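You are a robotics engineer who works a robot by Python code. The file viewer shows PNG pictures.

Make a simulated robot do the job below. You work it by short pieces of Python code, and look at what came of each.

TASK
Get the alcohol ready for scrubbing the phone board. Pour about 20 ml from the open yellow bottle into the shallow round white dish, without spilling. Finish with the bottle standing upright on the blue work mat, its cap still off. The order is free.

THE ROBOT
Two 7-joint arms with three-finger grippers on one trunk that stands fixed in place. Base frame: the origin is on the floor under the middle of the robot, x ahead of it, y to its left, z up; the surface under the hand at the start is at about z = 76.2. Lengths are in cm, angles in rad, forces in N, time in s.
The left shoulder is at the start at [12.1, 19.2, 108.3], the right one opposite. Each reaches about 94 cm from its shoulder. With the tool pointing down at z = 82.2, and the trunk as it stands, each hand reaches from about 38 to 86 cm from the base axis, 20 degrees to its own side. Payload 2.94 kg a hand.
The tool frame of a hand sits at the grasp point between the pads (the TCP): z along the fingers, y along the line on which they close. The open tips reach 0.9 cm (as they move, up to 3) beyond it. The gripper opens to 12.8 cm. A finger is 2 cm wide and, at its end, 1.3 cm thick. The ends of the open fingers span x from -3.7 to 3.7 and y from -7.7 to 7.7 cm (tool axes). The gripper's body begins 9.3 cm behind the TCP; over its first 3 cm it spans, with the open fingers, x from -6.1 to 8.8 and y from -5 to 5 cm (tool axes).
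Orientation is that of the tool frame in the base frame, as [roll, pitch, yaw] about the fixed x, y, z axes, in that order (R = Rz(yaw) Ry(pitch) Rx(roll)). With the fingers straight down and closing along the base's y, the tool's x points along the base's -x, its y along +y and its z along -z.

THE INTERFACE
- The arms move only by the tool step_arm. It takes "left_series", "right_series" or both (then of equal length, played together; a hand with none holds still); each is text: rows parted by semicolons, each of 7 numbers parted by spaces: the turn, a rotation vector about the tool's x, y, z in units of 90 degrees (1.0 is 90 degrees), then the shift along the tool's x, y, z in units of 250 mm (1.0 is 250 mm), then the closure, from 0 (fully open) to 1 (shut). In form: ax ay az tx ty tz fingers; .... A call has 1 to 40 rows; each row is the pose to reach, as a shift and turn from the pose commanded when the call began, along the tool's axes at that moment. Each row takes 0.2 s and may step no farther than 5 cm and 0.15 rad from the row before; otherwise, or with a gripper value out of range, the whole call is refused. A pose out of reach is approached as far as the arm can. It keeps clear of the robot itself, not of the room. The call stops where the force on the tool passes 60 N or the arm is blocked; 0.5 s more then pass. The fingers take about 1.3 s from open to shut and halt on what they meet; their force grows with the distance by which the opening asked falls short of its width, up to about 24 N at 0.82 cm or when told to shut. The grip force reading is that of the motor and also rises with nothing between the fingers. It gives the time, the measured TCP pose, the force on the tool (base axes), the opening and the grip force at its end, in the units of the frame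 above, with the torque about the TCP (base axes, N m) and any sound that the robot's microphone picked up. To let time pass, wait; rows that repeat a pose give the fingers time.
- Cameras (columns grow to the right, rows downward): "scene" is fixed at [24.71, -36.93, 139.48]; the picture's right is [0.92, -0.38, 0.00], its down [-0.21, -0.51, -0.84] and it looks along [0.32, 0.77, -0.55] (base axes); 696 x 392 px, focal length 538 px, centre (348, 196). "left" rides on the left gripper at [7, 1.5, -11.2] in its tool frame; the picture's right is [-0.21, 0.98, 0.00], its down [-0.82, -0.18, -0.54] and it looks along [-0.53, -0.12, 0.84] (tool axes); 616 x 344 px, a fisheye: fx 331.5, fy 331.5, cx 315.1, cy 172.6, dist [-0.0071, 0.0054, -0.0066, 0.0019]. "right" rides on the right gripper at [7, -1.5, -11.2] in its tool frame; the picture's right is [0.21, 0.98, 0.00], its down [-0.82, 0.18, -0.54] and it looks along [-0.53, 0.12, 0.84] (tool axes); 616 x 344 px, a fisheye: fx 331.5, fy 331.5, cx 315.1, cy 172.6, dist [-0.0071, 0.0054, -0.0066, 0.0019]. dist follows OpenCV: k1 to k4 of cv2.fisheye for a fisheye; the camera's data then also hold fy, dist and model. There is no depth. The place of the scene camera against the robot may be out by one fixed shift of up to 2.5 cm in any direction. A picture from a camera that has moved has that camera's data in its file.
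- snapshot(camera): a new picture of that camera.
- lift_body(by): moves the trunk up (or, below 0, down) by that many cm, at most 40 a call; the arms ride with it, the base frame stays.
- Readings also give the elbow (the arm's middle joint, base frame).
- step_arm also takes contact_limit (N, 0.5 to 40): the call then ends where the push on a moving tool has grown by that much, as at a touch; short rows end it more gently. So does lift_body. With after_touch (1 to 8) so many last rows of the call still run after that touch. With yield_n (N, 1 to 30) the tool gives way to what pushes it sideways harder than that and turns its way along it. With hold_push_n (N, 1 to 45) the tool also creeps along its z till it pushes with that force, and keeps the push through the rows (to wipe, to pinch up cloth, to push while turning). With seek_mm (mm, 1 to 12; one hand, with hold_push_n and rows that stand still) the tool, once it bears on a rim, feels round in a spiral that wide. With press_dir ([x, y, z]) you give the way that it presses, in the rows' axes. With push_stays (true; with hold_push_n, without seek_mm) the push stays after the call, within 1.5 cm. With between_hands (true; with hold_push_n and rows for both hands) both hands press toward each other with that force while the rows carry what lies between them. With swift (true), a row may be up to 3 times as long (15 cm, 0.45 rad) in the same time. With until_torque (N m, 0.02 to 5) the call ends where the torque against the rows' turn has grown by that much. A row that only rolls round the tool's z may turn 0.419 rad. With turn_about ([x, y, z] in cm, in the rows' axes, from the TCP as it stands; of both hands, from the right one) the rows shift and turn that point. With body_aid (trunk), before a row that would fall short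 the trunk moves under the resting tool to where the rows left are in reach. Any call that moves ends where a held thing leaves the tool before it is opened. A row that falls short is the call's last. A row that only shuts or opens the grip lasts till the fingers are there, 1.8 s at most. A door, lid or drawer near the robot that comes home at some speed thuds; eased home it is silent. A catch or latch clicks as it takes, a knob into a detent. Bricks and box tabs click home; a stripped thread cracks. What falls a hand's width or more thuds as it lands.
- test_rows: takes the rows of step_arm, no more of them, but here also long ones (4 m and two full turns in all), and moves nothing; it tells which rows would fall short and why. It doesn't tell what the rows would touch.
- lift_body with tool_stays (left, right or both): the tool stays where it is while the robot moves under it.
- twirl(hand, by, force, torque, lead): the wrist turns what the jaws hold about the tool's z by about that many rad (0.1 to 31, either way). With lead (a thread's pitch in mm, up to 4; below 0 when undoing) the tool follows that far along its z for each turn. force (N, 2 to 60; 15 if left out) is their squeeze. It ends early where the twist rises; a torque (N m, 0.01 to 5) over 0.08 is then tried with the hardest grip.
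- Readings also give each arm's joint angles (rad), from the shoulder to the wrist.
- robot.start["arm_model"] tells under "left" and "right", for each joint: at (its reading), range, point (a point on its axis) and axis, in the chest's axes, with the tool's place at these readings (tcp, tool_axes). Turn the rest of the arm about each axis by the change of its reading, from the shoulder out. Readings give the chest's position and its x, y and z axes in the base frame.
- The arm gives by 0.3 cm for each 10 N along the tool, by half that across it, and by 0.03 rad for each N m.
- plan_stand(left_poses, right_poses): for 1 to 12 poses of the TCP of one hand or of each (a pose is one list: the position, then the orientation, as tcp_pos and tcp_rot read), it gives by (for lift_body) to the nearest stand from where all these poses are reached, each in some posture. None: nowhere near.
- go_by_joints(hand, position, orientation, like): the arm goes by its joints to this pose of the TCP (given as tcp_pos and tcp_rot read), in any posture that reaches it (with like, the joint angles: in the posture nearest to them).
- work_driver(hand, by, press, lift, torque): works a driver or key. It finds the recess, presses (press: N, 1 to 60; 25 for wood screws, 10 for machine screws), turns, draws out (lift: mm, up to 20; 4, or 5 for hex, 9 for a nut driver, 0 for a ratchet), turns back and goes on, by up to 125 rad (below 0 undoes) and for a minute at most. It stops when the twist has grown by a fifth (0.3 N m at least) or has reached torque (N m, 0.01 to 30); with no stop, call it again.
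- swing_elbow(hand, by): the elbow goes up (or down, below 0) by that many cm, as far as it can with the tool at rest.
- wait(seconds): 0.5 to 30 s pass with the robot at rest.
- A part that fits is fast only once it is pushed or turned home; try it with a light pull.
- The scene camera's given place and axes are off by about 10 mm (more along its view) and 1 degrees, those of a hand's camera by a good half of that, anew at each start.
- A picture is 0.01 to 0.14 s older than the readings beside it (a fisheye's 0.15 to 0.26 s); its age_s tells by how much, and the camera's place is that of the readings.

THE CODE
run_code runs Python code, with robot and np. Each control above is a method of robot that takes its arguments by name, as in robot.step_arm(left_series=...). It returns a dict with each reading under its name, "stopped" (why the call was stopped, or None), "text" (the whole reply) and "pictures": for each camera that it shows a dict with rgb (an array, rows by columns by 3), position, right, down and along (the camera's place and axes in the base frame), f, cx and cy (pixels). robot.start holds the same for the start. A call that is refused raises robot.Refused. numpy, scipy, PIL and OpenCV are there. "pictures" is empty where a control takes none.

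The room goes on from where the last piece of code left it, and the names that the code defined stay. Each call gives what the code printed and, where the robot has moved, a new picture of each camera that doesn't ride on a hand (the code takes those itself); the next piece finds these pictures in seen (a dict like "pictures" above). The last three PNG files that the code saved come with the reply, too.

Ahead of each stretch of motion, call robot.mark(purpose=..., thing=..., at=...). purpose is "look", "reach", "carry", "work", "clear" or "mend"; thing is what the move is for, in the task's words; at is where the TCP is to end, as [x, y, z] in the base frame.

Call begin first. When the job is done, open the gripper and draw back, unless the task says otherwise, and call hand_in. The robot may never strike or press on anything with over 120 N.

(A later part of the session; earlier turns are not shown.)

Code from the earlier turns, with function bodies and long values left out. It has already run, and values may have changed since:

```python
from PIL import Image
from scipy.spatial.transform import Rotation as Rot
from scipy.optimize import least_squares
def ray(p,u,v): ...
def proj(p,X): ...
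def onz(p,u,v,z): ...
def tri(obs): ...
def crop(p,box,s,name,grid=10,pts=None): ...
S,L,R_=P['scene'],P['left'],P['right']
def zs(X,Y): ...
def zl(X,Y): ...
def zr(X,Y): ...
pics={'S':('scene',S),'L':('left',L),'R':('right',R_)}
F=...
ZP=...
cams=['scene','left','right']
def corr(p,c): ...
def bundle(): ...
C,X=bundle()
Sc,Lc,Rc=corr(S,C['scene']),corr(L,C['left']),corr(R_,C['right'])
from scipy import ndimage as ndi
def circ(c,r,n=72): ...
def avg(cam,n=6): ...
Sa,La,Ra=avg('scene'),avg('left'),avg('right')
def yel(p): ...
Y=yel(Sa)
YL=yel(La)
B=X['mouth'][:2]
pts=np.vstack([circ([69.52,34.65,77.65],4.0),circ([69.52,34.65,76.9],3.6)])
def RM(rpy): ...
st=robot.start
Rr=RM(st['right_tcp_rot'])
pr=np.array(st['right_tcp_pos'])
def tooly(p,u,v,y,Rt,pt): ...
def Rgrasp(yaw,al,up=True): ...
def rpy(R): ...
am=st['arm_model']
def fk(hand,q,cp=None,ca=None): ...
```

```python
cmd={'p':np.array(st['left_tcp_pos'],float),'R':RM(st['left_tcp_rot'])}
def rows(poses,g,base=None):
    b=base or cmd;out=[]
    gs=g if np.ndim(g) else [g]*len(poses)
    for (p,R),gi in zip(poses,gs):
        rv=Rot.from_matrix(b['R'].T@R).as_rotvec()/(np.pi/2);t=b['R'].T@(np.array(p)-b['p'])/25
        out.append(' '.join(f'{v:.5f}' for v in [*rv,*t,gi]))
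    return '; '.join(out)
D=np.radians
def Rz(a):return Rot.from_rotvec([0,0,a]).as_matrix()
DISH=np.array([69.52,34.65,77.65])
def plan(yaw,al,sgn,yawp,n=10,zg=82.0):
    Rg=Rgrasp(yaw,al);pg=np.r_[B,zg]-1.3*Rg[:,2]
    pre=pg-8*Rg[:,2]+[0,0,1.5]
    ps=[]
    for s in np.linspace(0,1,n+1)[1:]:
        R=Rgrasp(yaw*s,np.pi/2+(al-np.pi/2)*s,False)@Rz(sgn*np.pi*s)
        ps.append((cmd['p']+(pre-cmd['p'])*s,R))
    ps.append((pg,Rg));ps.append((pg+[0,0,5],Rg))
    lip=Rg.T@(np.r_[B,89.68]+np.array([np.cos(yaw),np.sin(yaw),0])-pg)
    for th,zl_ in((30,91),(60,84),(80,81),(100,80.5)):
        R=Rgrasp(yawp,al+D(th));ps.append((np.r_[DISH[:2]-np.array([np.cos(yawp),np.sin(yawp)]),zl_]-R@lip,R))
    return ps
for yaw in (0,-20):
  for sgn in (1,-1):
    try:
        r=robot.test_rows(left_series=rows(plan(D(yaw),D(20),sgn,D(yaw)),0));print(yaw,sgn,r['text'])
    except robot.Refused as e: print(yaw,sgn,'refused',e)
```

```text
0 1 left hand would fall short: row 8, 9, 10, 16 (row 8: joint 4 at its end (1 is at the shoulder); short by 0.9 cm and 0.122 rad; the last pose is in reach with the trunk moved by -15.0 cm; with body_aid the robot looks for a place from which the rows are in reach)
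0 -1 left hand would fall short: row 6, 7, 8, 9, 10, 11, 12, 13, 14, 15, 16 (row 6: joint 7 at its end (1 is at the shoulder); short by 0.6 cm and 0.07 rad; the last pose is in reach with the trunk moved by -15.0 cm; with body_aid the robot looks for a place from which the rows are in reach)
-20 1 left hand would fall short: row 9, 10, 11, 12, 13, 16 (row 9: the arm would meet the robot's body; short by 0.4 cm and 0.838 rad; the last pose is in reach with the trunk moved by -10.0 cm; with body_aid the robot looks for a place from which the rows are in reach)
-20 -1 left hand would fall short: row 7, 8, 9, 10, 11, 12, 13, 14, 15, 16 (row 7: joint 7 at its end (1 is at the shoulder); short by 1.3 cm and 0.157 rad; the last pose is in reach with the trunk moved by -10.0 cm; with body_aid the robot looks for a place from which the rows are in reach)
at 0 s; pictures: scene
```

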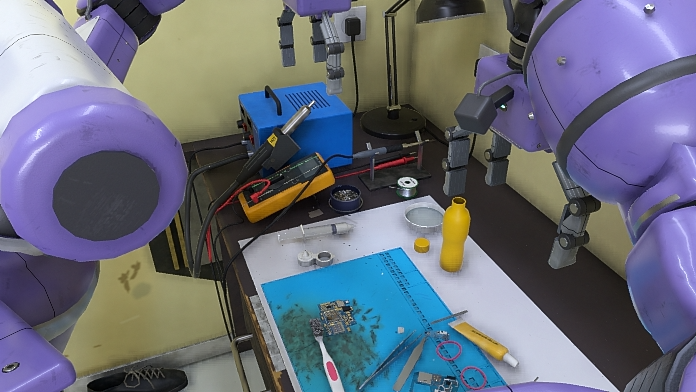

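```python
cmd={'p':np.array(st['right_tcp_pos'],float),'R':RM(st['right_tcp_rot'])}
for uv in [(95,150),(30,208),(88,55),(25,88),(10,60),(5,5)]: print(uv,onz(Rc,*uv,76).round(1),onz(Rc,*uv,90).round(1))
def tilt(psi,th): return Rot.from_rotvec(th*np.array([-np.sin(psi),np.cos(psi),0])).as_matrix()
def sm(s): return s*s*(3-2*s)
def plan(yaw,al,gam,beta,n=10,zg=82.0):
    Rg=Rgrasp(yaw,al);pg=np.r_[B,zg]-1.3*Rg[:,2]
    pre=pg-8*Rg[:,2]
    ps=[];rv=Rot.from_matrix(cmd['R'].T@Rg).as_rotvec()
    for s in np.linspace(0,1,n+1)[1:]:
        ps.append((cmd['p']+(pre-cmd['p'])*s,cmd['R']@Rot.from_rotvec(rv*s).as_matrix()))
    ps.append((pg,Rg));ps.append((pg+[0,0,3],Rg))
    psi=gam+np.pi/2-beta;a=yaw+np.pi/2-beta
    lip=Rg.T@(np.r_[B,89.68]+np.array([np.cos(a),np.sin(a),0])-pg)
    for th,zl_ in((40,89),(60,84.5),(80,80.5),(105,80.),(80,80.5),(40,89)):
        R=tilt(psi,D(th))@Rgrasp(gam,al);ps.append((np.r_[DISH[:2]-np.array([np.cos(psi),np.sin(psi)]),zl_]-R@lip,R))
    ps.append((pg+[0,0,3],Rg));ps.append((pg+[-12,0,3],Rg));ps.append((pg+[-12,0,0],Rg));ps.append((pg+[-12,0,1]-7*Rg[:,2],Rg));ps.append((pg+[-12,0,12]-9*Rg[:,2],Rg))
    return ps
def ikpath(ps,q0,hand='right'):
    q=np.array(q0);rg=np.array(am[hand]['range']);out=[]
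    for p,R in ps:
        def res(x):
            pp,RR,_=fk(hand,x);return np.r_[pp-p,30*Rot.from_matrix(R.T@RR).as_rotvec(),.3*(x-q)]
        s=least_squares(res,np.clip(q,rg[:,0]+1e-3,rg[:,1]-1e-3),bounds=(rg[:,0],rg[:,1]));q=s.x
        pts=fk(hand,q)[2];out.append((q,pts[3],pts[5],np.linalg.norm(s.fun[:6])))
    return out
for yaw,gam in ((50,60),(60,65),(70,70)):
    ps=plan(D(yaw),D(20),D(gam),D(28))
    try:
        r=robot.test_rows(right_series=rows(ps,0));print(yaw,gam,r['text'])
    except robot.Refused as e: print(yaw,'refused',e)
for q,e,w,err in ikpath(plan(D(60),D(20),D(65),D(28)),am['right']['at']): print(q.round(2),e.round(0),w.round(0),round(err,2))
```

```text
(95, 150) [ 78.5 -36.3  76. ] [ 68.7 -25.8  90. ]
(30, 208) [ 97.8 -60.   76. ] [ 81.5 -41.6  90. ]
(88, 55) [ 62.1 -36.1  76. ] [ 57.7 -25.7  90. ]
(25, 88) [ 68.6 -51.9  76. ] [ 62.1 -36.2  90. ]
(10, 60) [ 63.6 -55.5  76. ] [ 58.8 -38.6  90. ]
(5, 5) [ 53.7 -56.2  76. ] [ 52.2 -39.1  90. ]
50 60 right hand would fall short: row 20, 21, 22, 23 (row 20: joint 5 at its end (1 is at the shoulder); short by 3.4 cm and 0.0 rad; another posture of the arm reaches the last pose; with body_aid the robot looks for a place from which the rows are in reach)
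60 65 every row is in reach
70 70 every row is in reach
[ 2.11  0.93 -0.87  1.67 -1.34  1.9  -1.67] [ 46. -32. 113.] [ 58.  -5. 128.] 0.0
[ 2.03  0.94 -0.84  1.66 -1.32  1.78 -1.52] [ 46. -33. 111.] [ 60.  -6. 125.] 0.0
[ 1.95  0.95 -0.81  1.68 -1.32  1.64 -1.38] [ 45. -34. 108.] [ 61.  -8. 122.] 0.0
[ 1.85  0.96 -0.78  1.71 -1.33  1.48 -1.24] [ 45. -36. 106.] [ 61.  -9. 118.] 0.0
[ 1.75  0.97 -0.76  1.76 -1.37  1.31 -1.08] [ 44. -37. 103.] [ 60. -10. 114.] 0.0
[ 1.64  0.96 -0.74  1.81 -1.44  1.14 -0.91] [ 42. -38. 100.] [ 59. -10. 110.] 0.0
[ 1.54  0.94 -0.73  1.86 -1.55  0.96 -0.71] [ 41. -38.  97.] [ 58. -10. 106.] 0.0
[ 1.44  0.9  -0.72  1.9  -1.75  0.82 -0.47] [ 40. -38.  93.] [ 56.  -9. 101.] 0.0
[ 1.32  0.79 -0.67  1.93 -2.02  0.75 -0.2 ] [ 38. -36.  88.] [54. -8. 97.] 0.0
[ 1.18  0.62 -0.59  1.93 -2.33  0.74  0.03] [ 34. -32.  82.] [52. -5. 93.] 0.0
[ 1.28  0.47 -0.66  1.68 -2.36  0.67 -0.03] [ 37. -26.  82.] [55.  1. 91.] 0.0
[ 1.31  0.48 -0.64  1.72 -2.36  0.73  0.01] [ 38. -26.  83.] [55.  1. 94.] 0.0
[ 1.67  0.31 -0.89  1.36 -2.62  0.89 -0.21] [ 44. -16.  92.] [59. 14. 97.] 0.0
[ 1.72  0.29 -1.02  1.33 -2.82  1.   -0.25] [ 45. -14.  93.] [57. 17. 95.] 0.0
[ 1.95  0.3  -1.45  1.29 -2.86  1.07 -0.06] [ 47. -12.  99.] [54. 20. 93.] 0.01
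[ 2.12  0.18 -1.72  1.23 -2.86  1.26 -0.12] [ 46.  -6. 104.] [51. 25. 91.] 0.0
[ 2.03  0.3  -1.57  1.29 -2.8   1.04  0.04] [ 47. -11. 102.] [54. 20. 93.] 0.0
[ 1.93  0.45 -1.31  1.36 -2.51  0.72  0.16] [ 48. -17. 101.] [59. 14. 97.] 0.0
[ 1.53  0.69 -0.99  1.73 -2.46  0.5   0.44] [ 42. -30.  91.] [55.  1. 94.] 0.0
[ 1.32  0.65 -0.91  2.09 -2.76  0.78  0.59] [ 38. -31.  85.] [43.  1. 94.] 0.0
[ 1.27  0.64 -0.94  2.05 -2.81  0.72  0.58] [ 36. -31.  84.] [43.  1. 91.] 0.0
[ 1.21  0.8  -0.87  2.28 -2.76  0.78  0.61] [ 35. -37.  86.] [40. -5. 94.] 0.0
[ 1.43  0.88 -0.74  2.42 -2.51  0.98  0.7 ] [ 40. -37.  93.] [ 39.  -6. 106.] 0.0
at 0 s; pictures: scene
```

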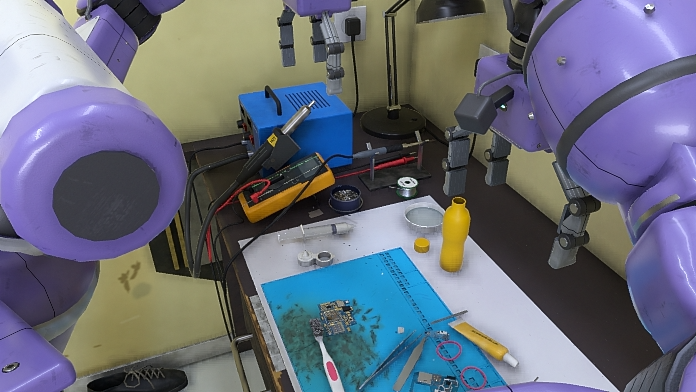

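```python
def ike(p,R,q,ez,hand='right'):
    def res(x):
        pp,RR,pts=fk(hand,x);return np.r_[pp-p,30*Rot.from_matrix(R.T@RR).as_rotvec(),.02*(x-q),.3*(pts[3][2]-ez)]
    s=least_squares(res,q);return s.x,fk(hand,s.x)[2][3],np.linalg.norm(s.fun[:6])
for yaw in (45,55,65):
    ps=plan(D(yaw),D(20),D(65),D(28));o=ikpath(ps,am['right']['at'])
    for i in (9,10,14,20):
        q=o[i][0]
        for ez in (90,96,102,108):
            q,e,err=ike(*ps[i],q,ez);print(yaw,i,q.round(2),e.round(0),round(err,2))
```

```text
45 9 [ 1.44  0.77 -1.05  2.07 -3.02  0.86  1.03] [ 40. -34.  90.] 0.0
45 9 [ 1.63  0.85 -1.28  2.08 -3.11  0.84  1.31] [ 43. -34.  96.] 0.0
45 9 [ 1.84  0.88 -1.52  2.08 -3.2   0.84  1.57] [ 45. -33. 102.] 0.0
45 9 [ 2.05  0.87 -1.78  2.08 -3.28  0.86  1.85] [ 47. -31. 108.] 0.0
45 10 [ 1.53  0.63 -1.11  1.79 -3.04  0.74  1.05] [ 42. -28.  90.] 0.0
45 10 [ 1.72  0.69 -1.35  1.79 -3.13  0.72  1.36] [ 45. -28.  96.] 0.0
45 10 [ 1.91  0.71 -1.6   1.79 -3.22  0.73  1.67] [ 47. -27. 102.] 0.0
45 10 [ 2.11  0.68 -1.86  1.79 -3.31  0.76  1.99] [ 48. -24. 108.] 0.0
45 14 [ 1.66  0.18 -1.    1.28 -3.12  1.12 -0.45] [ 43. -11.  90.] 0.0
45 14 [ 1.84  0.27 -1.29  1.28 -2.95  1.1  -0.2 ] [ 46. -12.  96.] 0.0
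45 14 [ 2.02  0.3  -1.56  1.29 -2.8   1.04  0.04] [ 47. -11. 102.] 0.0
45 14 [ 2.21  0.27 -1.84  1.29 -2.67  0.95  0.27] [ 47.  -9. 108.] 0.0
45 20 [ 0.44 -1.03 -0.01  2.06 -3.05  1.14 -1.33] [ 6. 12. 90.] 0.0
45 20 [ 0.54 -1.22  0.22  2.07 -3.06  1.16 -1.56] [ 7. 15. 96.] 0.0
45 20 [-0.05 -1.42 -0.24  2.03 -3.08  1.17 -1.78] [  9.  16. 102.] 0.0
45 20 [ 0.06 -1.62  0.01  2.04 -3.11  1.18 -2.01] [ 12.  17. 108.] 0.0
55 9 [ 1.39  0.83 -0.95  2.   -2.7   0.61  0.68] [ 39. -36.  90.] 0.0
55 9 [ 1.58  0.92 -1.19  2.   -2.9   0.54  1.04] [ 42. -37.  96.] 0.0
55 9 [ 1.79  0.97 -1.46  2.   -3.14  0.52  1.43] [ 44. -36. 102.] 0.0
55 9 [ 2.02  0.96 -1.74  2.   -3.38  0.54  1.84] [ 46. -34. 108.] 0.0
55 10 [ 1.51  0.66 -1.05  1.73 -2.75  0.53  0.71] [ 42. -29.  90.] 0.0
55 10 [ 1.69  0.74 -1.31  1.73 -2.97  0.47  1.14] [ 45. -30.  96.] 0.0
55 10 [ 1.89  0.77 -1.57  1.74 -3.24  0.46  1.6 ] [ 47. -29. 102.] 0.0
55 10 [ 2.1   0.74 -1.85  1.73 -3.48  0.51  2.06] [ 48. -26. 108.] 0.0
55 14 [ 1.66  0.18 -1.    1.28 -3.12  1.12 -0.45] [ 43. -11.  90.] 0.0
55 14 [ 1.84  0.27 -1.29  1.28 -2.95  1.1  -0.2 ] [ 46. -12.  96.] 0.0
55 14 [ 2.02  0.3  -1.56  1.29 -2.8   1.04  0.04] [ 47. -11. 102.] 0.0
55 14 [ 2.21  0.27 -1.84  1.29 -2.67  0.95  0.27] [ 47.  -9. 108.] 0.0
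55 20 [ 1.49  0.72 -1.21  2.09 -3.1   0.78  1.08] [ 41. -32.  90.] 0.0
55 20 [ 1.69  0.77 -1.44  2.09 -3.22  0.78  1.39] [ 44. -31.  96.] 0.0
55 20 [ 1.9   0.78 -1.67  2.09 -3.33  0.81  1.68] [ 47. -29. 102.] 0.0
55 20 [ 2.1   0.73 -1.9   2.09 -3.42  0.86  1.96] [ 48. -26. 108.] 0.0
65 9 [ 1.37  0.84 -0.86  1.87 -2.14  0.49  0.08] [ 39. -36.  90.] 0.0
65 9 [ 1.56  0.94 -1.12  1.88 -2.3   0.32  0.39] [ 41. -38.  96.] 0.0
65 9 [ 1.77  1.   -1.41  1.88 -2.8   0.21  1.04] [ 43. -37. 102.] 0.0
65 9 [ 2.    1.   -1.72  1.88 -3.64  0.23  2.02] [ 45. -36. 108.] 0.0
65 10 [ 1.5   0.67 -0.98  1.64 -2.18  0.41  0.1 ] [ 42. -30.  90.] 0.0
65 10 [ 1.68  0.76 -1.26  1.64 -2.42  0.25  0.54] [ 44. -31.  96.] 0.0
65 10 [ 1.88  0.79 -1.55  1.65 -3.19  0.18  1.49] [ 47. -30. 102.] 0.0
65 10 [ 2.09  0.77 -1.84  1.64 -3.91  0.27  2.4 ] [ 48. -27. 108.] 0.0
65 14 [ 1.66  0.18 -1.    1.28 -3.12  1.12 -0.45] [ 43. -11.  90.] 0.0
65 14 [ 1.84  0.27 -1.29  1.28 -2.95  1.1  -0.2 ] [ 46. -12.  96.] 0.0
65 14 [ 2.02  0.3  -1.56  1.29 -2.8   1.04  0.04] [ 47. -11. 102.] 0.0
65 14 [ 2.21  0.27 -1.84  1.29 -2.67  0.95  0.27] [ 47.  -9. 108.] 0.0
65 20 [ 1.45  0.77 -1.13  2.02 -2.81  0.55  0.76] [ 40. -33.  90.] 0.0
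65 20 [ 1.66  0.83 -1.37  2.03 -3.06  0.51  1.17] [ 43. -33.  96.] 0.0
65 20 [ 1.87  0.84 -1.62  2.03 -3.33  0.52  1.6 ] [ 46. -32. 102.] 0.0
65 20 [ 2.08  0.81 -1.88  2.03 -3.56  0.58  1.99] [ 47. -29. 108.] 0.0
at 0 s; pictures: none, as the robot has not moved
```

```python
for yaw,gam,beta in ((72,75,30),(78,78,30),(78,85,35)):
    ps=plan(D(yaw),D(20),D(gam),D(beta))
    q,e,err=ike(*ps[9],np.array([1.56,.94,-1.12,1.88,-2.,.32,.1]),98);print('---',yaw,q.round(2),e.round(0))
    for qq,e,w,err in ikpath(ps[10:],q): print(qq.round(2),e.round(0),w.round(0),round(err,2))
ps=plan(D(78),D(20),D(78),D(30))
qpre=ike(*ps[9],np.array([1.56,.94,-1.12,1.88,-2.,.32,.1]),98)[0]
q0=np.array(am['right']['at'])
for s in np.linspace(0,1,9):
    p,R,pts=fk('right',q0+(qpre-q0)*s);print(p.round(1),R[:,2].round(2),pts[3].round(0),pts[5].round(0))
camT=dict(position=Rr.T@(Rc['position']-pr),right=Rr.T@Rc['right'],down=Rr.T@Rc['down'],along=Rr.T@Rc['along'])
def rcam(p,R):
    q=dict(Rc);q['position']=p+R@camT['position']
    for k in('right','down','along'):q[k]=R@camT[k]
    return q
c=rcam(*ps[14]);print(c['position']);print(proj(c,circ([*DISH[:2],76.9],3.6,12)).round(0))
print(proj(Lc,[c['position'],ps[14][0],ps[14][0]-12*ps[14][1][:,2]]))
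```

```text
--- 72 [ 1.63  0.96 -1.18  1.77 -1.53  0.25 -0.36] [ 42. -38.  98.]
[ 1.67  0.75 -1.22  1.56 -1.58  0.24 -0.35] [ 44. -30.  96.] [60. -1. 91.] 0.0
[ 1.71  0.78 -1.21  1.6  -1.65  0.27 -0.24] [ 45. -31.  97.] [60. -1. 94.] 0.0
[ 1.97  0.46 -1.35  1.25 -2.16  0.55 -0.2 ] [ 48. -17. 102.] [62. 13. 98.] 0.01
[ 1.99  0.41 -1.42  1.27 -2.49  0.7  -0.14] [ 48. -16. 102.] [60. 16. 96.] 0.0
[ 2.01  0.34 -1.53  1.26 -2.74  0.87 -0.13] [ 48. -13. 102.] [57. 19. 93.] 0.0
[ 2.14  0.24 -1.73  1.25 -2.86  1.1  -0.18] [ 47.  -8. 105.] [53. 22. 92.] 0.0
[ 2.05  0.34 -1.58  1.26 -2.72  0.85 -0.09] [ 48. -12. 103.] [57. 19. 93.] 0.0
[ 1.99  0.47 -1.38  1.26 -2.16  0.53 -0.18] [ 48. -17. 103.] [62. 13. 98.] 0.01
[ 1.68  0.76 -1.16  1.6  -1.67  0.31 -0.25] [ 45. -31.  96.] [60. -1. 94.] 0.01
[ 1.35  0.7  -0.88  2.   -2.3   0.61  0.17] [ 38. -33.  87.] [48. -1. 94.] 0.01
[ 1.31  0.69 -0.91  1.96 -2.32  0.55  0.13] [ 38. -33.  86.] [48. -1. 91.] 0.0
[ 1.27  0.88 -0.85  2.14 -2.24  0.56  0.16] [ 36. -39.  89.] [46. -7. 94.] 0.0
[ 1.44  0.99 -0.72  2.27 -2.07  0.72  0.29] [ 39. -40.  95.] [ 45.  -9. 106.] 0.0
--- 78 [ 1.64  0.94 -1.16  1.65 -1.02  0.36 -0.91] [ 42. -37.  98.]
[ 1.69  0.74 -1.22  1.47 -1.06  0.33 -0.9 ] [ 45. -30.  96.] [62. -2. 91.] 0.0
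[ 1.76  0.77 -1.25  1.51 -1.06  0.31 -0.82] [ 45. -30.  99.] [62. -2. 94.] 0.0
[ 1.98  0.46 -1.35  1.21 -2.03  0.51 -0.37] [ 48. -17. 102.] [63. 13. 98.] 0.01
[ 1.98  0.41 -1.4   1.24 -2.43  0.65 -0.26] [ 48. -16. 102.] [61. 15. 96.] 0.0
[ 1.99  0.35 -1.49  1.25 -2.73  0.82 -0.22] [ 48. -13. 101.] [58. 18. 93.] 0.0
[ 2.16  0.25 -1.77  1.26 -2.86  1.04 -0.16] [ 47.  -9. 106.] [53. 22. 92.] 0.0
[ 2.08  0.35 -1.63  1.25 -2.7   0.77 -0.09] [ 48. -13. 104.] [58. 18. 93.] 0.0
[ 2.01  0.47 -1.41  1.21 -2.01  0.47 -0.33] [ 48. -17. 104.] [63. 13. 98.] 0.01
[ 1.58  0.69 -0.96  1.51 -1.41  0.51 -0.66] [ 43. -30.  93.] [62. -2. 94.] 0.01
[ 1.34  0.69 -0.83  1.93 -2.02  0.62 -0.14] [ 38. -32.  86.] [50. -2. 94.] 0.01
[ 1.3   0.68 -0.86  1.89 -2.01  0.57 -0.21] [ 37. -32.  85.] [50. -2. 91.] 0.0
[ 1.26  0.86 -0.78  2.06 -1.89  0.58 -0.21] [ 36. -39.  88.] [49. -8. 94.] 0.0
[ 1.42  0.96 -0.66  2.18 -1.79  0.72 -0.02] [ 39. -40.  94.] [ 49. -10. 106.] 0.0
--- 78 [ 1.64  0.94 -1.16  1.65 -1.02  0.36 -0.91] [ 42. -37.  98.]
[ 1.69  0.74 -1.22  1.47 -1.06  0.33 -0.9 ] [ 45. -30.  96.] [62. -2. 91.] 0.0
[ 1.76  0.77 -1.25  1.51 -1.06  0.31 -0.82] [ 45. -30.  99.] [62. -2. 94.] 0.0
[ 2.12  0.45 -1.56  1.1  -1.49  0.42 -0.75] [ 49. -15. 107.] [66. 12. 99.] 0.01
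[ 2.12  0.41 -1.6   1.16 -2.09  0.52 -0.4 ] [ 48. -14. 107.] [63. 15. 98.] 0.01
[ 2.13  0.34 -1.66  1.2  -2.49  0.71 -0.25] [ 48. -12. 106.] [59. 18. 95.] 0.0
[ 2.21  0.24 -1.79  1.23 -2.72  0.99 -0.25] [ 47.  -8. 108.] [54. 22. 94.] 0.0
[ 2.13  0.34 -1.67  1.2  -2.49  0.71 -0.25] [ 48. -12. 106.] [59. 18. 95.] 0.0
[ 1.95  0.42 -1.24  1.1  -1.76  0.61 -0.76] [ 48. -16. 101.] [66. 12. 99.] 0.01
[ 1.58  0.69 -0.97  1.51 -1.41  0.51 -0.66] [ 43. -30.  93.] [62. -2. 94.] 0.0
[ 1.34  0.69 -0.83  1.93 -2.02  0.62 -0.14] [ 38. -32.  86.] [50. -2. 94.] 0.01
[ 1.31  0.68 -0.86  1.89 -2.01  0.57 -0.21] [ 37. -32.  85.] [50. -2. 91.] 0.0
[ 1.26  0.87 -0.78  2.06 -1.89  0.58 -0.21] [ 36. -39.  88.] [49. -8. 94.] 0.0
[ 1.42  0.96 -0.66  2.18 -1.79  0.72 -0.02] [ 39. -40.  94.] [ 49. -10. 106.] 0.0
[ 56.1  -3.1 106.5] [ 0.  0. -1.] [ 46. -32. 115.] [ 56.  -3. 130.]
[ 56.5   0.6 102.6] [-0.07  0.17 -0.98] [ 46. -32. 113.] [ 58.  -3. 126.]
[56.9  4.2 99.3] [-0.12  0.34 -0.93] [ 46. -33. 111.] [ 60.  -4. 121.]
[57.3  7.3 96.5] [-0.15  0.49 -0.86] [ 46. -33. 109.] [ 61.  -4. 117.]
[58.2 10.  94.2] [-0.15  0.63 -0.76] [ 45. -34. 106.] [ 62.  -5. 112.]
[59.4 12.  92.1] [-0.12  0.75 -0.65] [ 45. -35. 104.] [ 62.  -6. 107.]
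[61.1 13.3 90. ] [-0.04  0.84 -0.53] [ 44. -35. 102.] [ 62.  -7. 103.]
[63.2 13.6 87.7] [ 0.06  0.9  -0.43] [ 43. -36. 100.] [62. -8. 98.]
[65.5 12.9 85.2] [ 0.2   0.92 -0.34] [ 42. -37.  98.] [61. -9. 93.]
[62.30471385 28.9635273  85.32874816]
[[ 292.   -5.]
 [ 307.  -43.]
 [ 310.  -83.]
 [ 300. -120.]
 [ 275. -146.]
 [ 237. -153.]
 [ 195. -129.]
 [ 168.  -76.]
 [ 171.  -15.]
 [ 199.   25.]
 [ 234.   36.]
 [ 267.   23.]]
[[258.45467052 167.15749431]
 [283.06235936 221.03610486]
 [222.47354594 208.34830569]]
at 0 s; pictures: none, as the robot has not moved
```

```python
YAW,AL=D(73),D(20)
Rg=Rgrasp(YAW,AL);pg=np.r_[B,82.0]-1.3*Rg[:,2];pre=pg-8.5*Rg[:,2]
qpre,e,err=ike(pre,Rg,np.array([1.63,.96,-1.18,1.77,-1.5,.25,-.36]),98);print(qpre.round(2),e,err)
fp=np.array([[x,y,z] for x,y in[(3.7,7.7),(-3.7,7.7),(3.7,6.4),(-3.7,6.4),(1,-7.7),(-1,-7.7),(0,-6.4)] for z in(1,-3)])
dm=[]
for s in np.linspace(0,1,21):
    p,R,_=fk('right',q0+(qpre-q0)*s);W=p+fp@R.T
    dm.append(np.min(np.hypot(np.linalg.norm(W[:,:2]-B,axis=1),np.maximum(W[:,2]-89.7,0)))-2.1)
print(np.round(dm,1))
if min(dm)>3.5:
    robot.mark(purpose='reach',thing='open yellow bottle',at=pre.round(1).tolist())
    r=robot.go_by_joints(hand='right',position=pre.tolist(),orientation=rpy(Rg).tolist(),like=qpre.tolist());print(r['text'])
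    cmd={'p':pre.copy(),'R':Rg.copy()}
    def snap(c): return corr(robot.snapshot(camera=c)['pictures'][c],C[c])
    R1=snap('right');L1=snap('left')
    prof=[(76,1.3),(76.5,1.58),(77,1.72),(78,1.8),(80,1.71),(81,1.64),(82,1.74),(83,1.98),(84,2.08),(86,2.13),(87,1.96),(87.5,1.72),(88,1.3),(88.5,1.0),(89.68,1.0)]
    BP=np.vstack([circ([*B,z],r_,24) for z,r_ in prof])
    DP=np.vstack([circ(DISH,4.0),circ([*DISH[:2],76.9],3.6)])
    crop(R1,(0,0,616,344),2,'r.png',0,proj(R1,np.vstack([BP,DP])))
    crop(L1,(0,0,616,344),2,'l.png',0)
```

```text
[ 1.62  0.97 -1.16  1.76 -1.42  0.27 -0.48] [ 41.68502691 -37.86739989  97.99998183] 1.9509892339570883e-05
[22.2 20.2 18.3 16.6 15.  13.5 12.2 11.  10.   8.7  7.5  6.4  5.6  5.
  4.5  4.3  4.4  4.8  5.5  6.4  7.4]
t: 2.7
left_tcp_pos: [50.01, 38.26, 107.94]
left_tcp_rot: [-3.141, 0.001, -3.141]
left_ft_force: [0.0, -0.6, 0.1]
left_ft_torque: [-0.04, 0.0, 0.0]
left_gripper_width: 12.81
left_grasp_force: 0.0
left_joint angles: [1.576, 1.777, -0.419, 1.794, 1.895, -2.009, 0.599]
left_elbow: [23.72, 52.9, 116.57]
right_tcp_pos: [64.55, 12.59, 85.32]
right_tcp_rot: [3.138, -1.224, 1.276]
right_ft_force: [-0.8, 0.2, -0.3]
right_ft_torque: [-0.02, -0.03, -0.03]
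right_gripper_width: 12.79
right_grasp_force: 0.0
right_joint angles: [1.602, 0.967, -1.147, 1.765, -1.452, 0.278, -0.459]
right_elbow: [41.4, -37.99, 97.65]
trunk travel left (down, up): [-29.1, 25.6]
chest position: [7.37, 0.01, 108.92]
chest axes: [[0.8197, 0.0, -0.5728], [0.0, 1.0, 0.0], [0.5728, 0.0, 0.8197]]
at 3 s; pictures: scene, r.png, l.png
```

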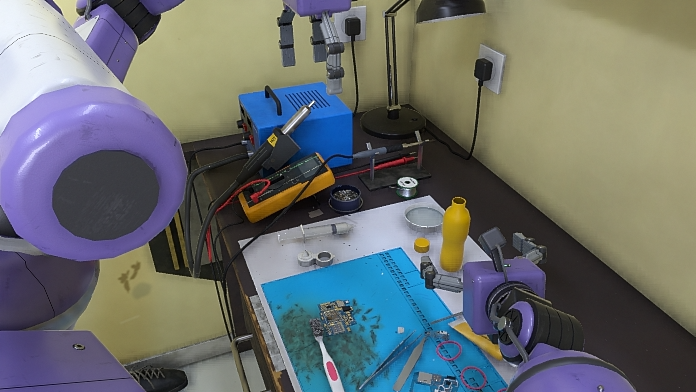

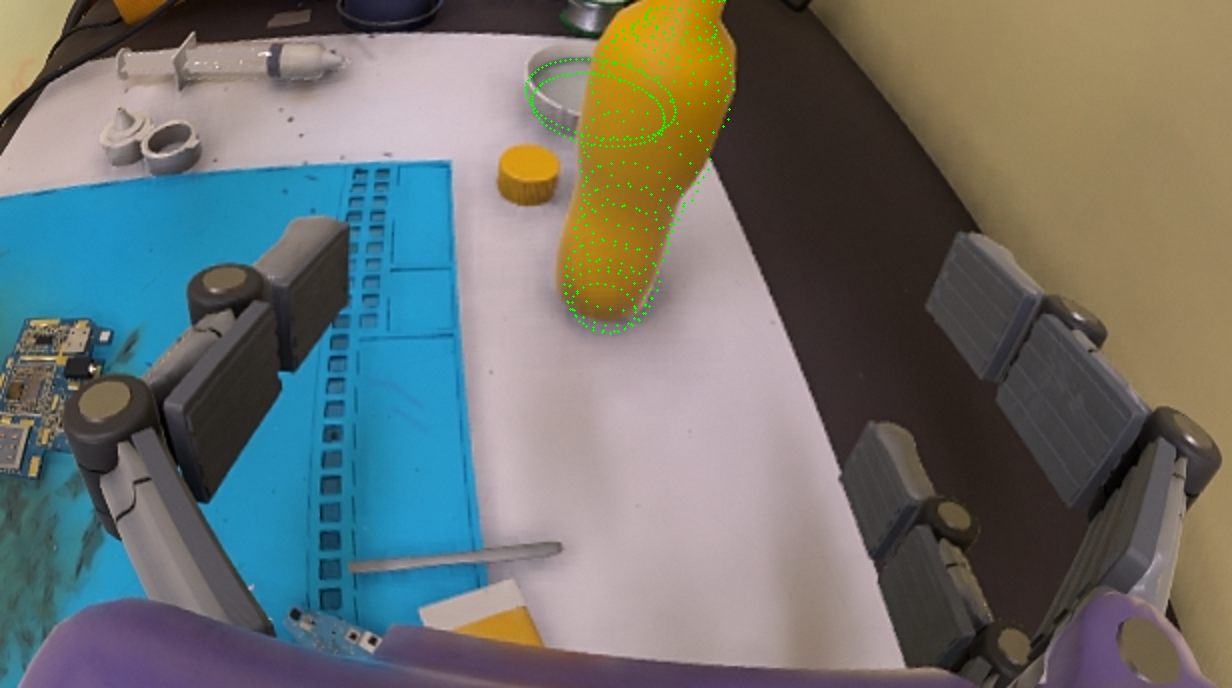

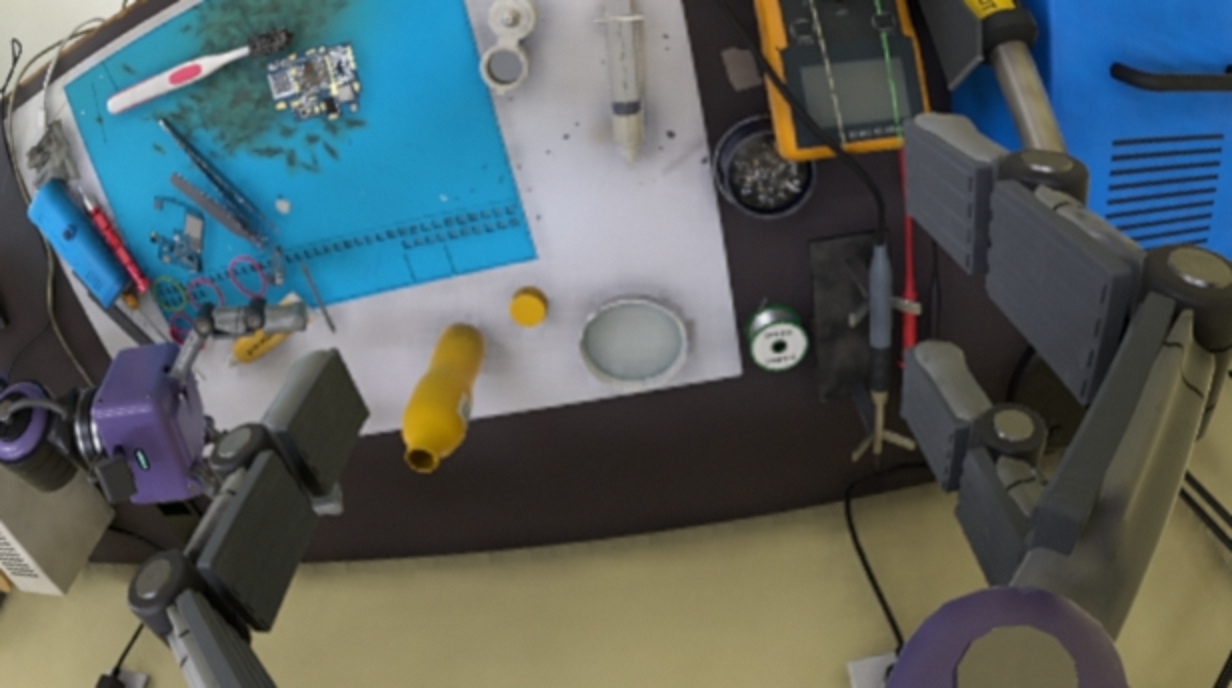

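```python
R1raw=robot.snapshot(camera='right')['pictures']['right']
pics['R1']=('right',R1raw)
z2=lambda X,Y:(X/2-.5,Y/2-.5)
F['matc']['R1']=z2(451,160);F['rod1']['R1']=z2(561,548);F['rod2']['R1']=z2(351,569);F['cap']['R1']=z2(529,163);F['sp2']['R1']=z2(291,119)
C,X=bundle()
B=X['mouth'][:2];DISH=X['dish'].copy()
R1=snap('right');L1=snap('left');S1=snap('scene')
dz=X['mouth'][2]-89.68
BP=np.vstack([circ([*B,z+dz],r_,24) for z,r_ in prof])
DP=np.vstack([circ(DISH,4.0),circ(DISH-[0,0,.75],3.6)])
crop(R1,(220,0,400,180),6,'r.png',10,proj(R1,np.vstack([BP,DP])))
crop(R1,(240,10,320,110),12,'a.png',10)
```

```text
cost 17.273885742708714 {'scene': array([-0.004, -0.003, -0.004, -0.043,  1.803,  1.282]), 'left': array([-0.009,  0.01 , -0.004,  0.326,  0.032,  0.543]), 'right': array([0.003, 0.001, 0.001, 0.26 , 0.451, 0.445])}
speck [55.97 24.32 76.27] [('S', [0.2, -0.1]), ('L', [-0.0, -0.3]), ('R', [-0.1, 0.1])]
sq [53.07 11.86 76.46] [('S', [-0.1, -0.1]), ('L', [-0.0, -0.1]), ('R', [-0.1, 0.1])]
rod1 [64.26 11.35 76.45] [('S', [-0.2, 0.0]), ('L', [-0.3, -0.1]), ('R', [-0.4, -0.8]), ('R1', [0.3, -0.3])]
rod2 [57.93 11.31 76.43] [('S', [-0.2, 0.4]), ('L', [-0.5, -0.0]), ('R', [0.2, 0.1]), ('R1', [0.1, -0.1])]
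ring1 [57.75  5.82 76.37] [('S', [0.3, -0.3]), ('L', [0.3, 0.0]), ('R', [-0.1, -0.6])]
ring2 [58.33  0.47 76.38] [('S', [0.1, -0.0]), ('L', [0.1, 0.0]), ('R', [-0.0, -0.1])]
tube [64.65 -0.38 77.17] [('S', [-0.0, 0.1]), ('L', [0.1, 0.6]), ('R', [0.1, -0.2])]
matc [62.05 29.63 76.31] [('S', [-0.0, -0.8]), ('L', [0.2, 0.3]), ('R1', [-0.2, 0.5])]
pap1 [75.39 42.76 76.05] [('S', [0.2, -0.0]), ('L', [0.0, -0.2])]
pap2 [ 75.28 -16.63  76.01] [('L', [0.1, 0.1]), ('R', [-0.0, -0.1])]
cap [65.43 27.99 77.43] [('S', [0.1, 0.2]), ('L', [-0.1, -0.4]), ('R1', [0.2, -0.2])]
mouth [67.66 21.84 89.67] [('S', [0.0, -0.0]), ('L', [-0.1, -0.5]), ('R', [-0.0, 0.5])]
sp2 [53.84 33.77 76.11] [('S', [0.2, -0.5]), ('L', [0.3, 0.1]), ('R', [0.2, 0.5]), ('R1', [-0.6, 1.6])]
brush [40.82  8.29 77.15] [('S', [0.1, -0.0]), ('L', [-0.0, -0.1])]
loupe [48.12 31.18 76.94] [('S', [-0.2, 2.0]), ('L', [-0.0, 0.3]), ('R', [0.9, 0.1])]
spool [71.71 45.61 78.36] [('S', [0.0, -0.0]), ('L', [-0.0, -0.0])]
dish [69.94 34.97 77.66] [('S', [-0.3, 0.2]), ('L', [0.0, 0.3])]
at 3 s; pictures: r.png, a.png
```

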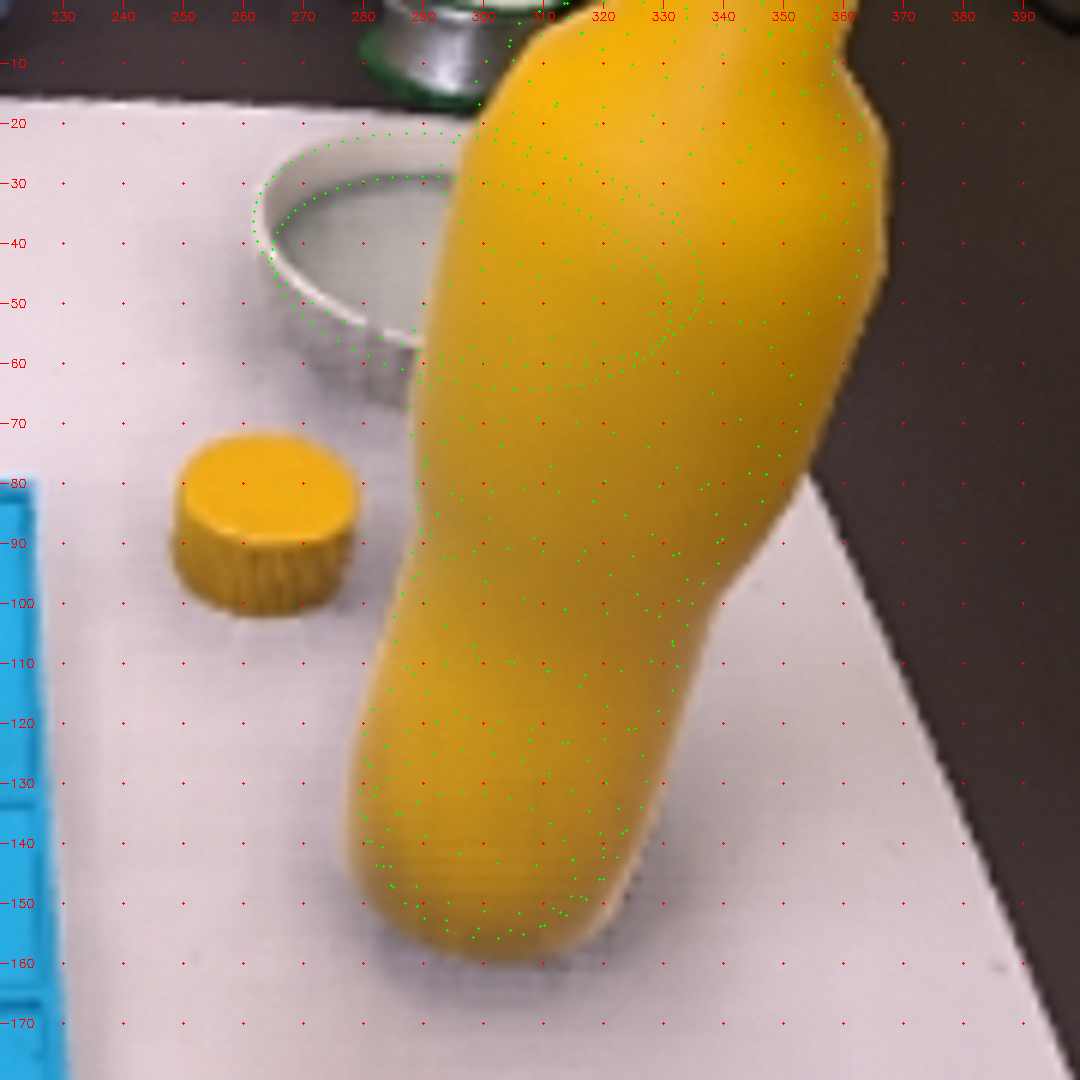

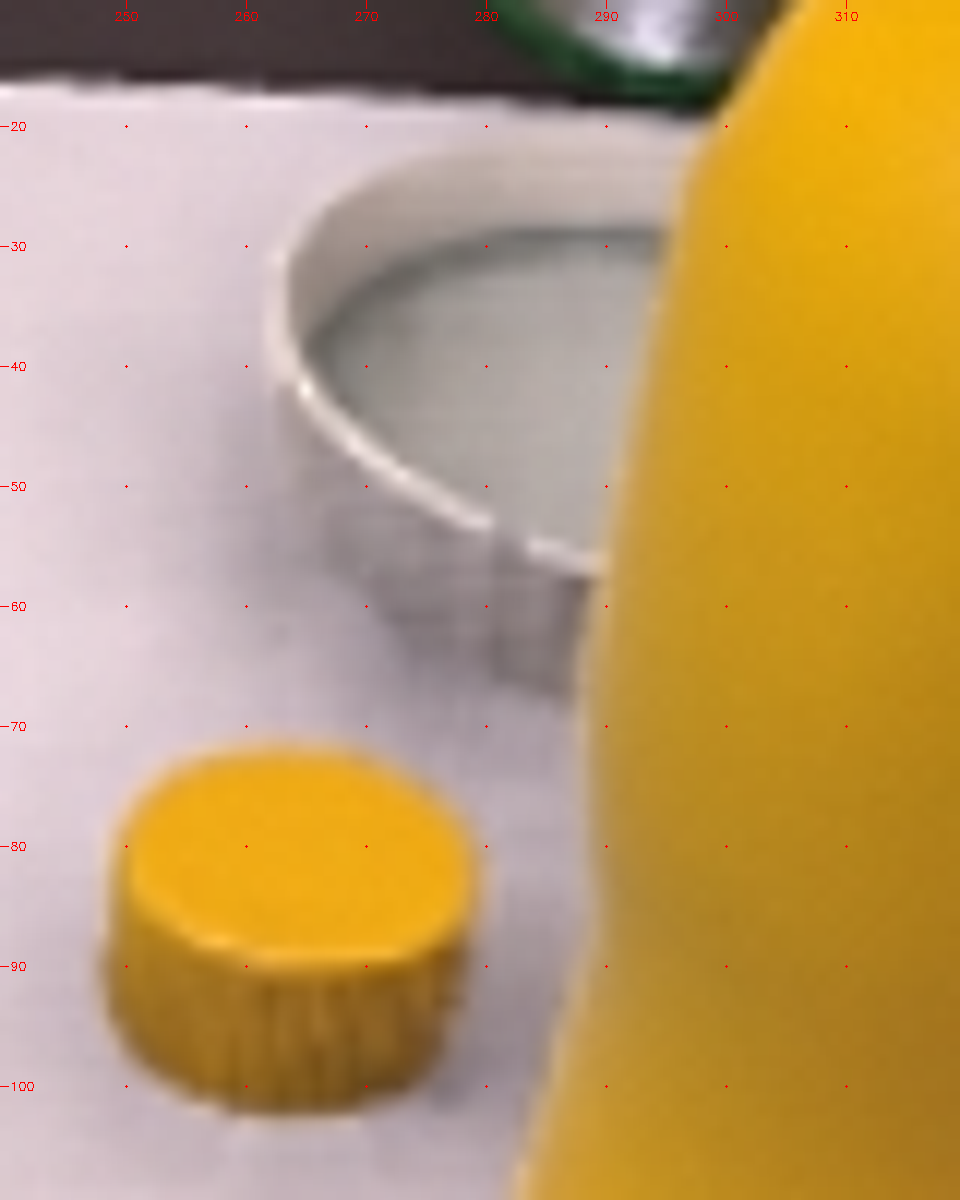

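```python
a=crop(R1,(130,100,190,195),8,None,10);b=crop(R1,(450,105,530,200),8,None,10);c=crop(R1,(405,195,470,290),8,None,10)
Image.fromarray(np.hstack([a,b,c])).save('r.png')
a=crop(L1,(130,165,195,260),8,None,10);b=crop(L1,(440,45,510,140),8,None,10);c=crop(L1,(440,160,500,255),8,None,10)
Image.fromarray(np.hstack([a,b,c])).save('l.png')
```

```text
at 3 s; pictures: r.png, l.png
```

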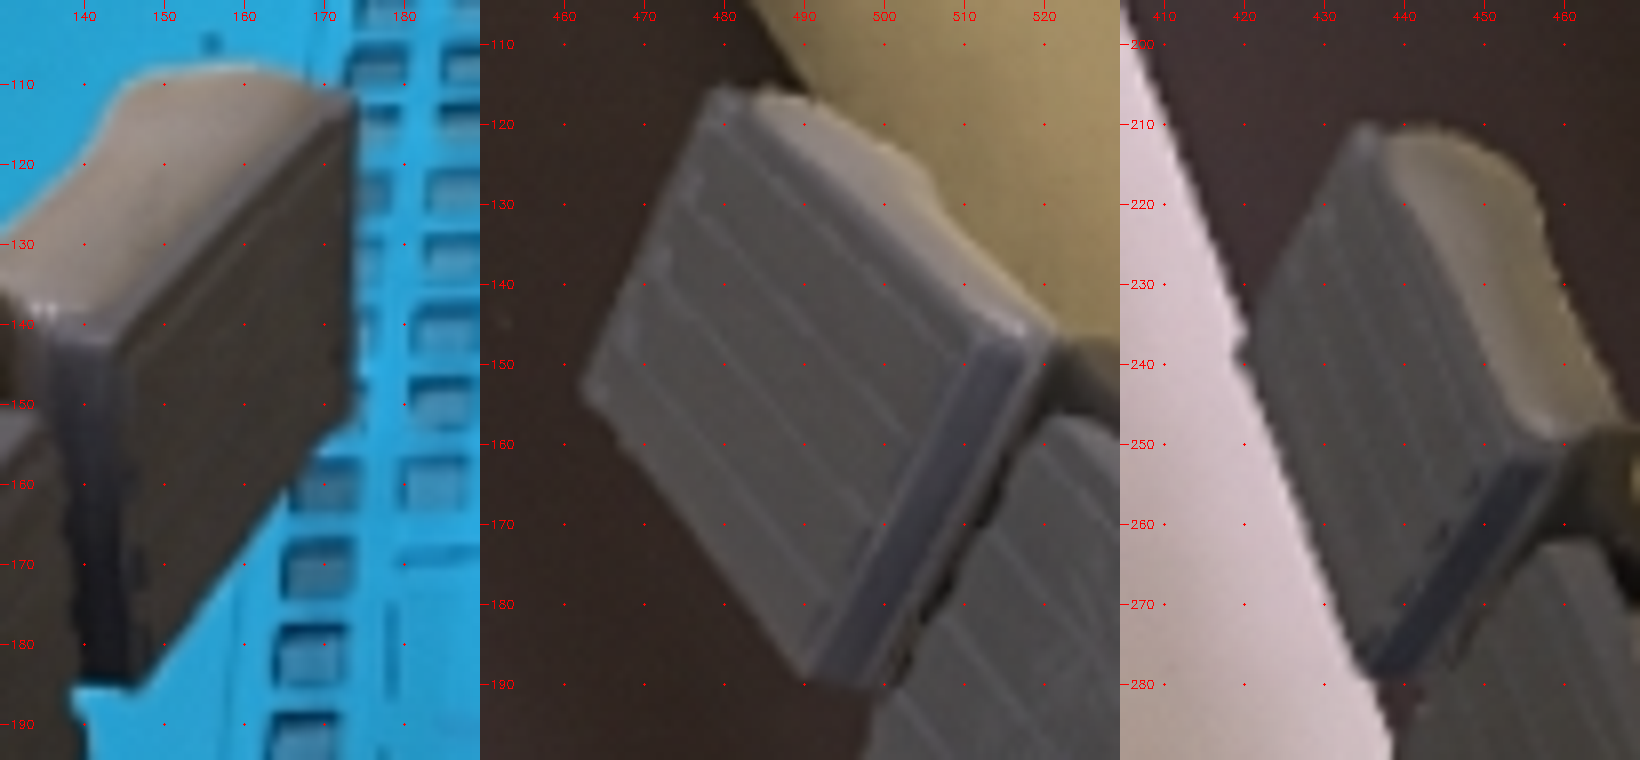

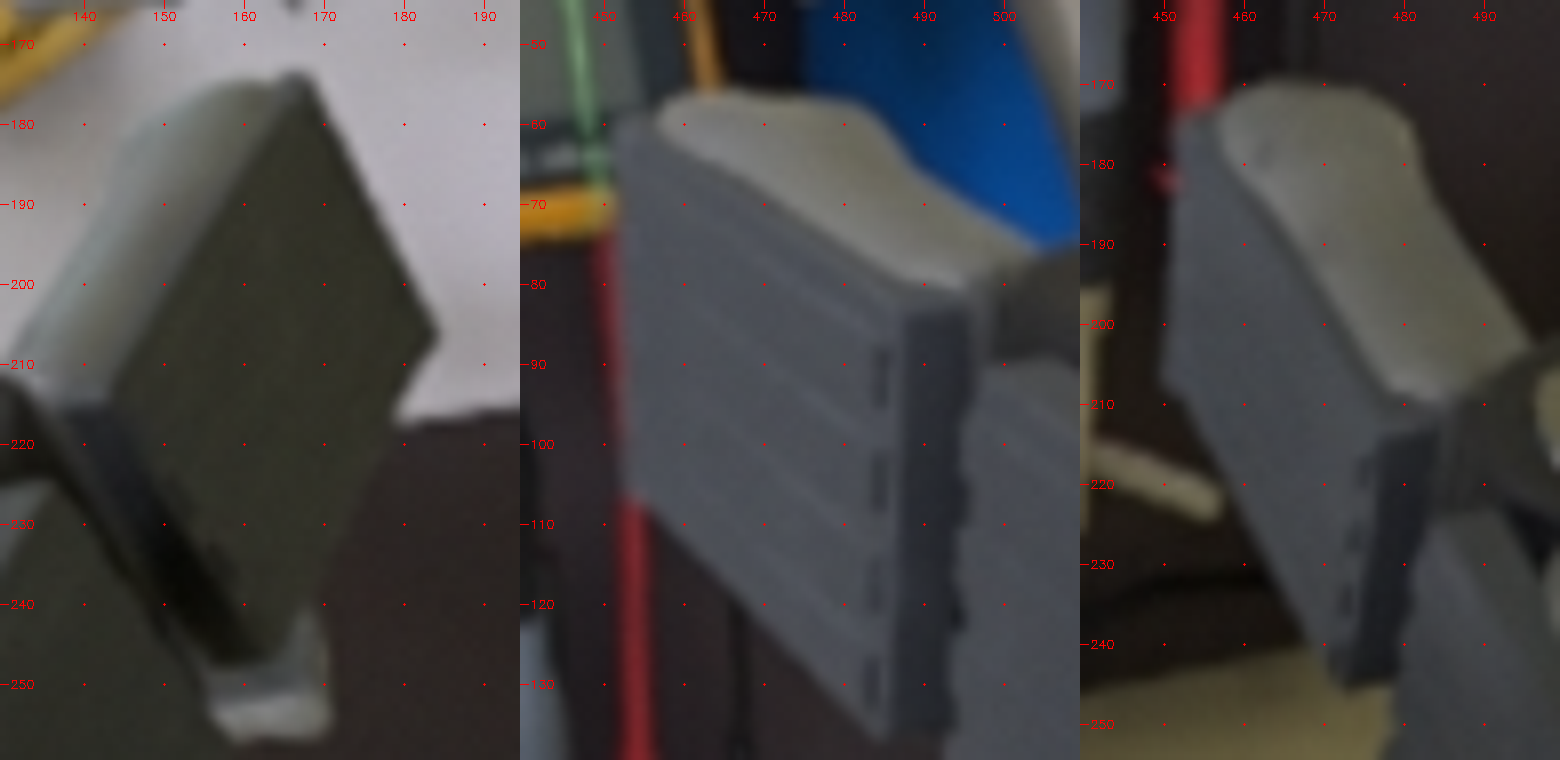

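```python
FC={'right':[(174.5,111),(174,152),(478,115),(462,154),(433.8,210),(418.5,238.5),(145,142.5),(147,186.5),(511.5,147),(490,189.5)],
    'left':[(168,173.5),(184.5,206.5),(451,59.5),(452,106.5),(451.5,173),(449.5,207.5),(143,215),(162,247),(487,83),(484,137)]}
def FT(zt,zb): return np.array([[1,-6.4,zt],[-1,-6.4,zt],[3.7,6.4,zt],[1.7,6.4,zt],[-1.7,6.4,zt],[-3.7,6.4,zt],[1,-6.4,zb],[-1,-6.4,zb],[3.7,6.4,zb],[1.7,6.4,zb]])
TP={'right':(np.array(st['right_tcp_pos']),RM(st['right_tcp_rot']),'R'),'left':(np.array(st['left_tcp_pos']),RM(st['left_tcp_rot']),'L')}
def bundle():
    names=list(F)
    X0=np.array([tri([(pics[k][1],*uv) for k,uv in F[n].items()])[0] for n in names])
    def res(x,v=False):
        C={c:x[6*i:6*i+6] for i,c in enumerate(cams)};X=x[21:].reshape(-1,3);r=[]
        Q={k:corr(p,C[c]) for k,(c,p) in pics.items()}
        for n,Xi in zip(names,X):
            for k,uv in F[n].items(): r+=list((proj(Q[k],Xi)[0]-uv)/.6)
            if n in ZP:r.append((Xi[2]-ZP[n][0]-x[18])/.1)
        r+=list(C['scene'][:3]/.015)+list(C['scene'][3:]/1.8)+[x[18]/.2,(x[19]-.9)/.07]
        for c in cams[1:]:
            r+=list(C[c][:3]/.008)+list(C[c][3:]/.4)
            p,R,k=TP[c];e=proj(Q[k],p+FT(x[19],x[20])@R.T)-FC[c];r+=list(e.ravel()/1.5)
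            if v:print(c,e.round(1).tolist())
        return np.array(r)
    s=least_squares(res,np.r_[np.zeros(19),.9,-2.1,X0.ravel()],loss='soft_l1');res(s.x,True)
    C={c:s.x[6*i:6*i+6] for i,c in enumerate(cams)};X=dict(zip(names,s.x[21:].reshape(-1,3)))
    print('cost',s.cost,s.x[18:21],{c:C[c].round(3) for c in C})
    for n in names: print(n,X[n].round(2),[ (k,(proj(corr(pics[k][1],C[pics[k][0]]),X[n])[0]-uv).round(1).tolist()) for k,uv in F[n].items()])
    return C,X
C,X=bundle()
B=X['mouth'][:2];DISH=X['dish'].copy()
R1=snap('right');L1=snap('left');S1=snap('scene')
dz=X['mouth'][2]-89.68
BP=np.vstack([circ([*B,z+dz],r_,24) for z,r_ in prof])
DP=np.vstack([circ(DISH,4.0),circ(DISH-[0,0,.75],3.6)])
crop(R1,(220,0,400,180),6,'r.png',10,proj(R1,np.vstack([BP,DP])))
```

```text
left [[-0.4, -0.6], [0.1, -0.3], [-0.1, -1.3], [0.7, -1.1], [0.6, 0.8], [0.9, -0.6], [-0.3, -0.8], [3.0, 2.4], [-1.8, -0.1], [-0.8, 2.6]]
right [[-0.5, -1.2], [-0.6, -1.6], [0.8, -0.7], [-0.5, -1.0], [-0.7, 0.3], [-0.7, 0.2], [-0.3, -0.2], [0.7, 1.8], [-0.1, -0.5], [-1.7, 1.0]]
cost 32.85938489198372 [ 0.55101709  0.64872532 -2.30768087] {'scene': array([-0.005, -0.01 , -0.004,  0.082,  1.536,  0.411]), 'left': array([-0.012,  0.006, -0.01 ,  0.198, -0.28 , -0.063]), 'right': array([ 0.003,  0.009, -0.001, -0.268,  0.358, -0.302])}
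speck [55.41 24.09 76.78] [('S', [0.1, -0.3]), ('L', [-0.1, -0.3]), ('R', [-0.1, 0.2])]
sq [52.59 11.57 76.93] [('S', [-0.1, 0.1]), ('L', [-0.1, -0.1]), ('R', [0.0, 0.3])]
rod1 [63.73 11.11 76.97] [('S', [-0.4, -0.0]), ('L', [-0.5, -0.3]), ('R', [-0.1, -1.2]), ('R1', [0.6, -0.2])]
rod2 [57.4  11.04 77.  ] [('S', [-0.4, 0.1]), ('L', [-0.8, -0.1]), ('R', [0.7, -0.0]), ('R1', [0.4, 0.1])]
ring1 [57.29  5.51 76.88] [('S', [0.3, -0.3]), ('L', [0.1, 0.1]), ('R', [0.0, -0.6])]
ring2 [57.9   0.14 76.9 ] [('S', [0.2, 0.0]), ('L', [0.0, 0.1]), ('R', [0.1, -0.2])]
tube [64.22 -0.69 77.69] [('S', [0.1, 0.1]), ('L', [0.1, 0.6]), ('R', [0.2, -0.3])]
matc [61.52 29.43 76.8 ] [('S', [0.2, -0.9]), ('L', [0.3, 0.6]), ('R1', [-0.5, 0.5])]
pap1 [74.71 42.56 76.56] [('S', [0.1, 0.0]), ('L', [0.0, -0.1])]
pap2 [ 74.91 -16.88  76.58] [('L', [0.3, -0.2]), ('R', [-0.1, -0.0])]
cap [64.91 27.8  77.91] [('S', [0.2, 0.1]), ('L', [-0.0, -0.1]), ('R1', [0.0, -0.1])]
mouth [67.21 21.68 90.12] [('S', [0.0, 0.1]), ('L', [-0.0, -0.1]), ('R', [0.0, 0.2])]
sp2 [53.26 33.58 76.6 ] [('S', [0.2, -0.6]), ('L', [0.5, 0.1]), ('R', [-0.2, 0.6]), ('R1', [-1.4, 1.2])]
brush [40.34  7.97 77.62] [('S', [0.0, -0.0]), ('L', [-0.0, -0.0])]
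loupe [47.54 30.96 77.44] [('S', [-0.2, 2.0]), ('L', [-0.1, 0.1]), ('R', [0.6, 0.4])]
spool [71.02 45.41 78.88] [('S', [-0.1, 0.0]), ('L', [0.0, 0.1])]
dish [69.33 34.79 78.14] [('S', [-0.4, 0.3]), ('L', [0.0, 0.4])]
at 3 s; pictures: r.png
```

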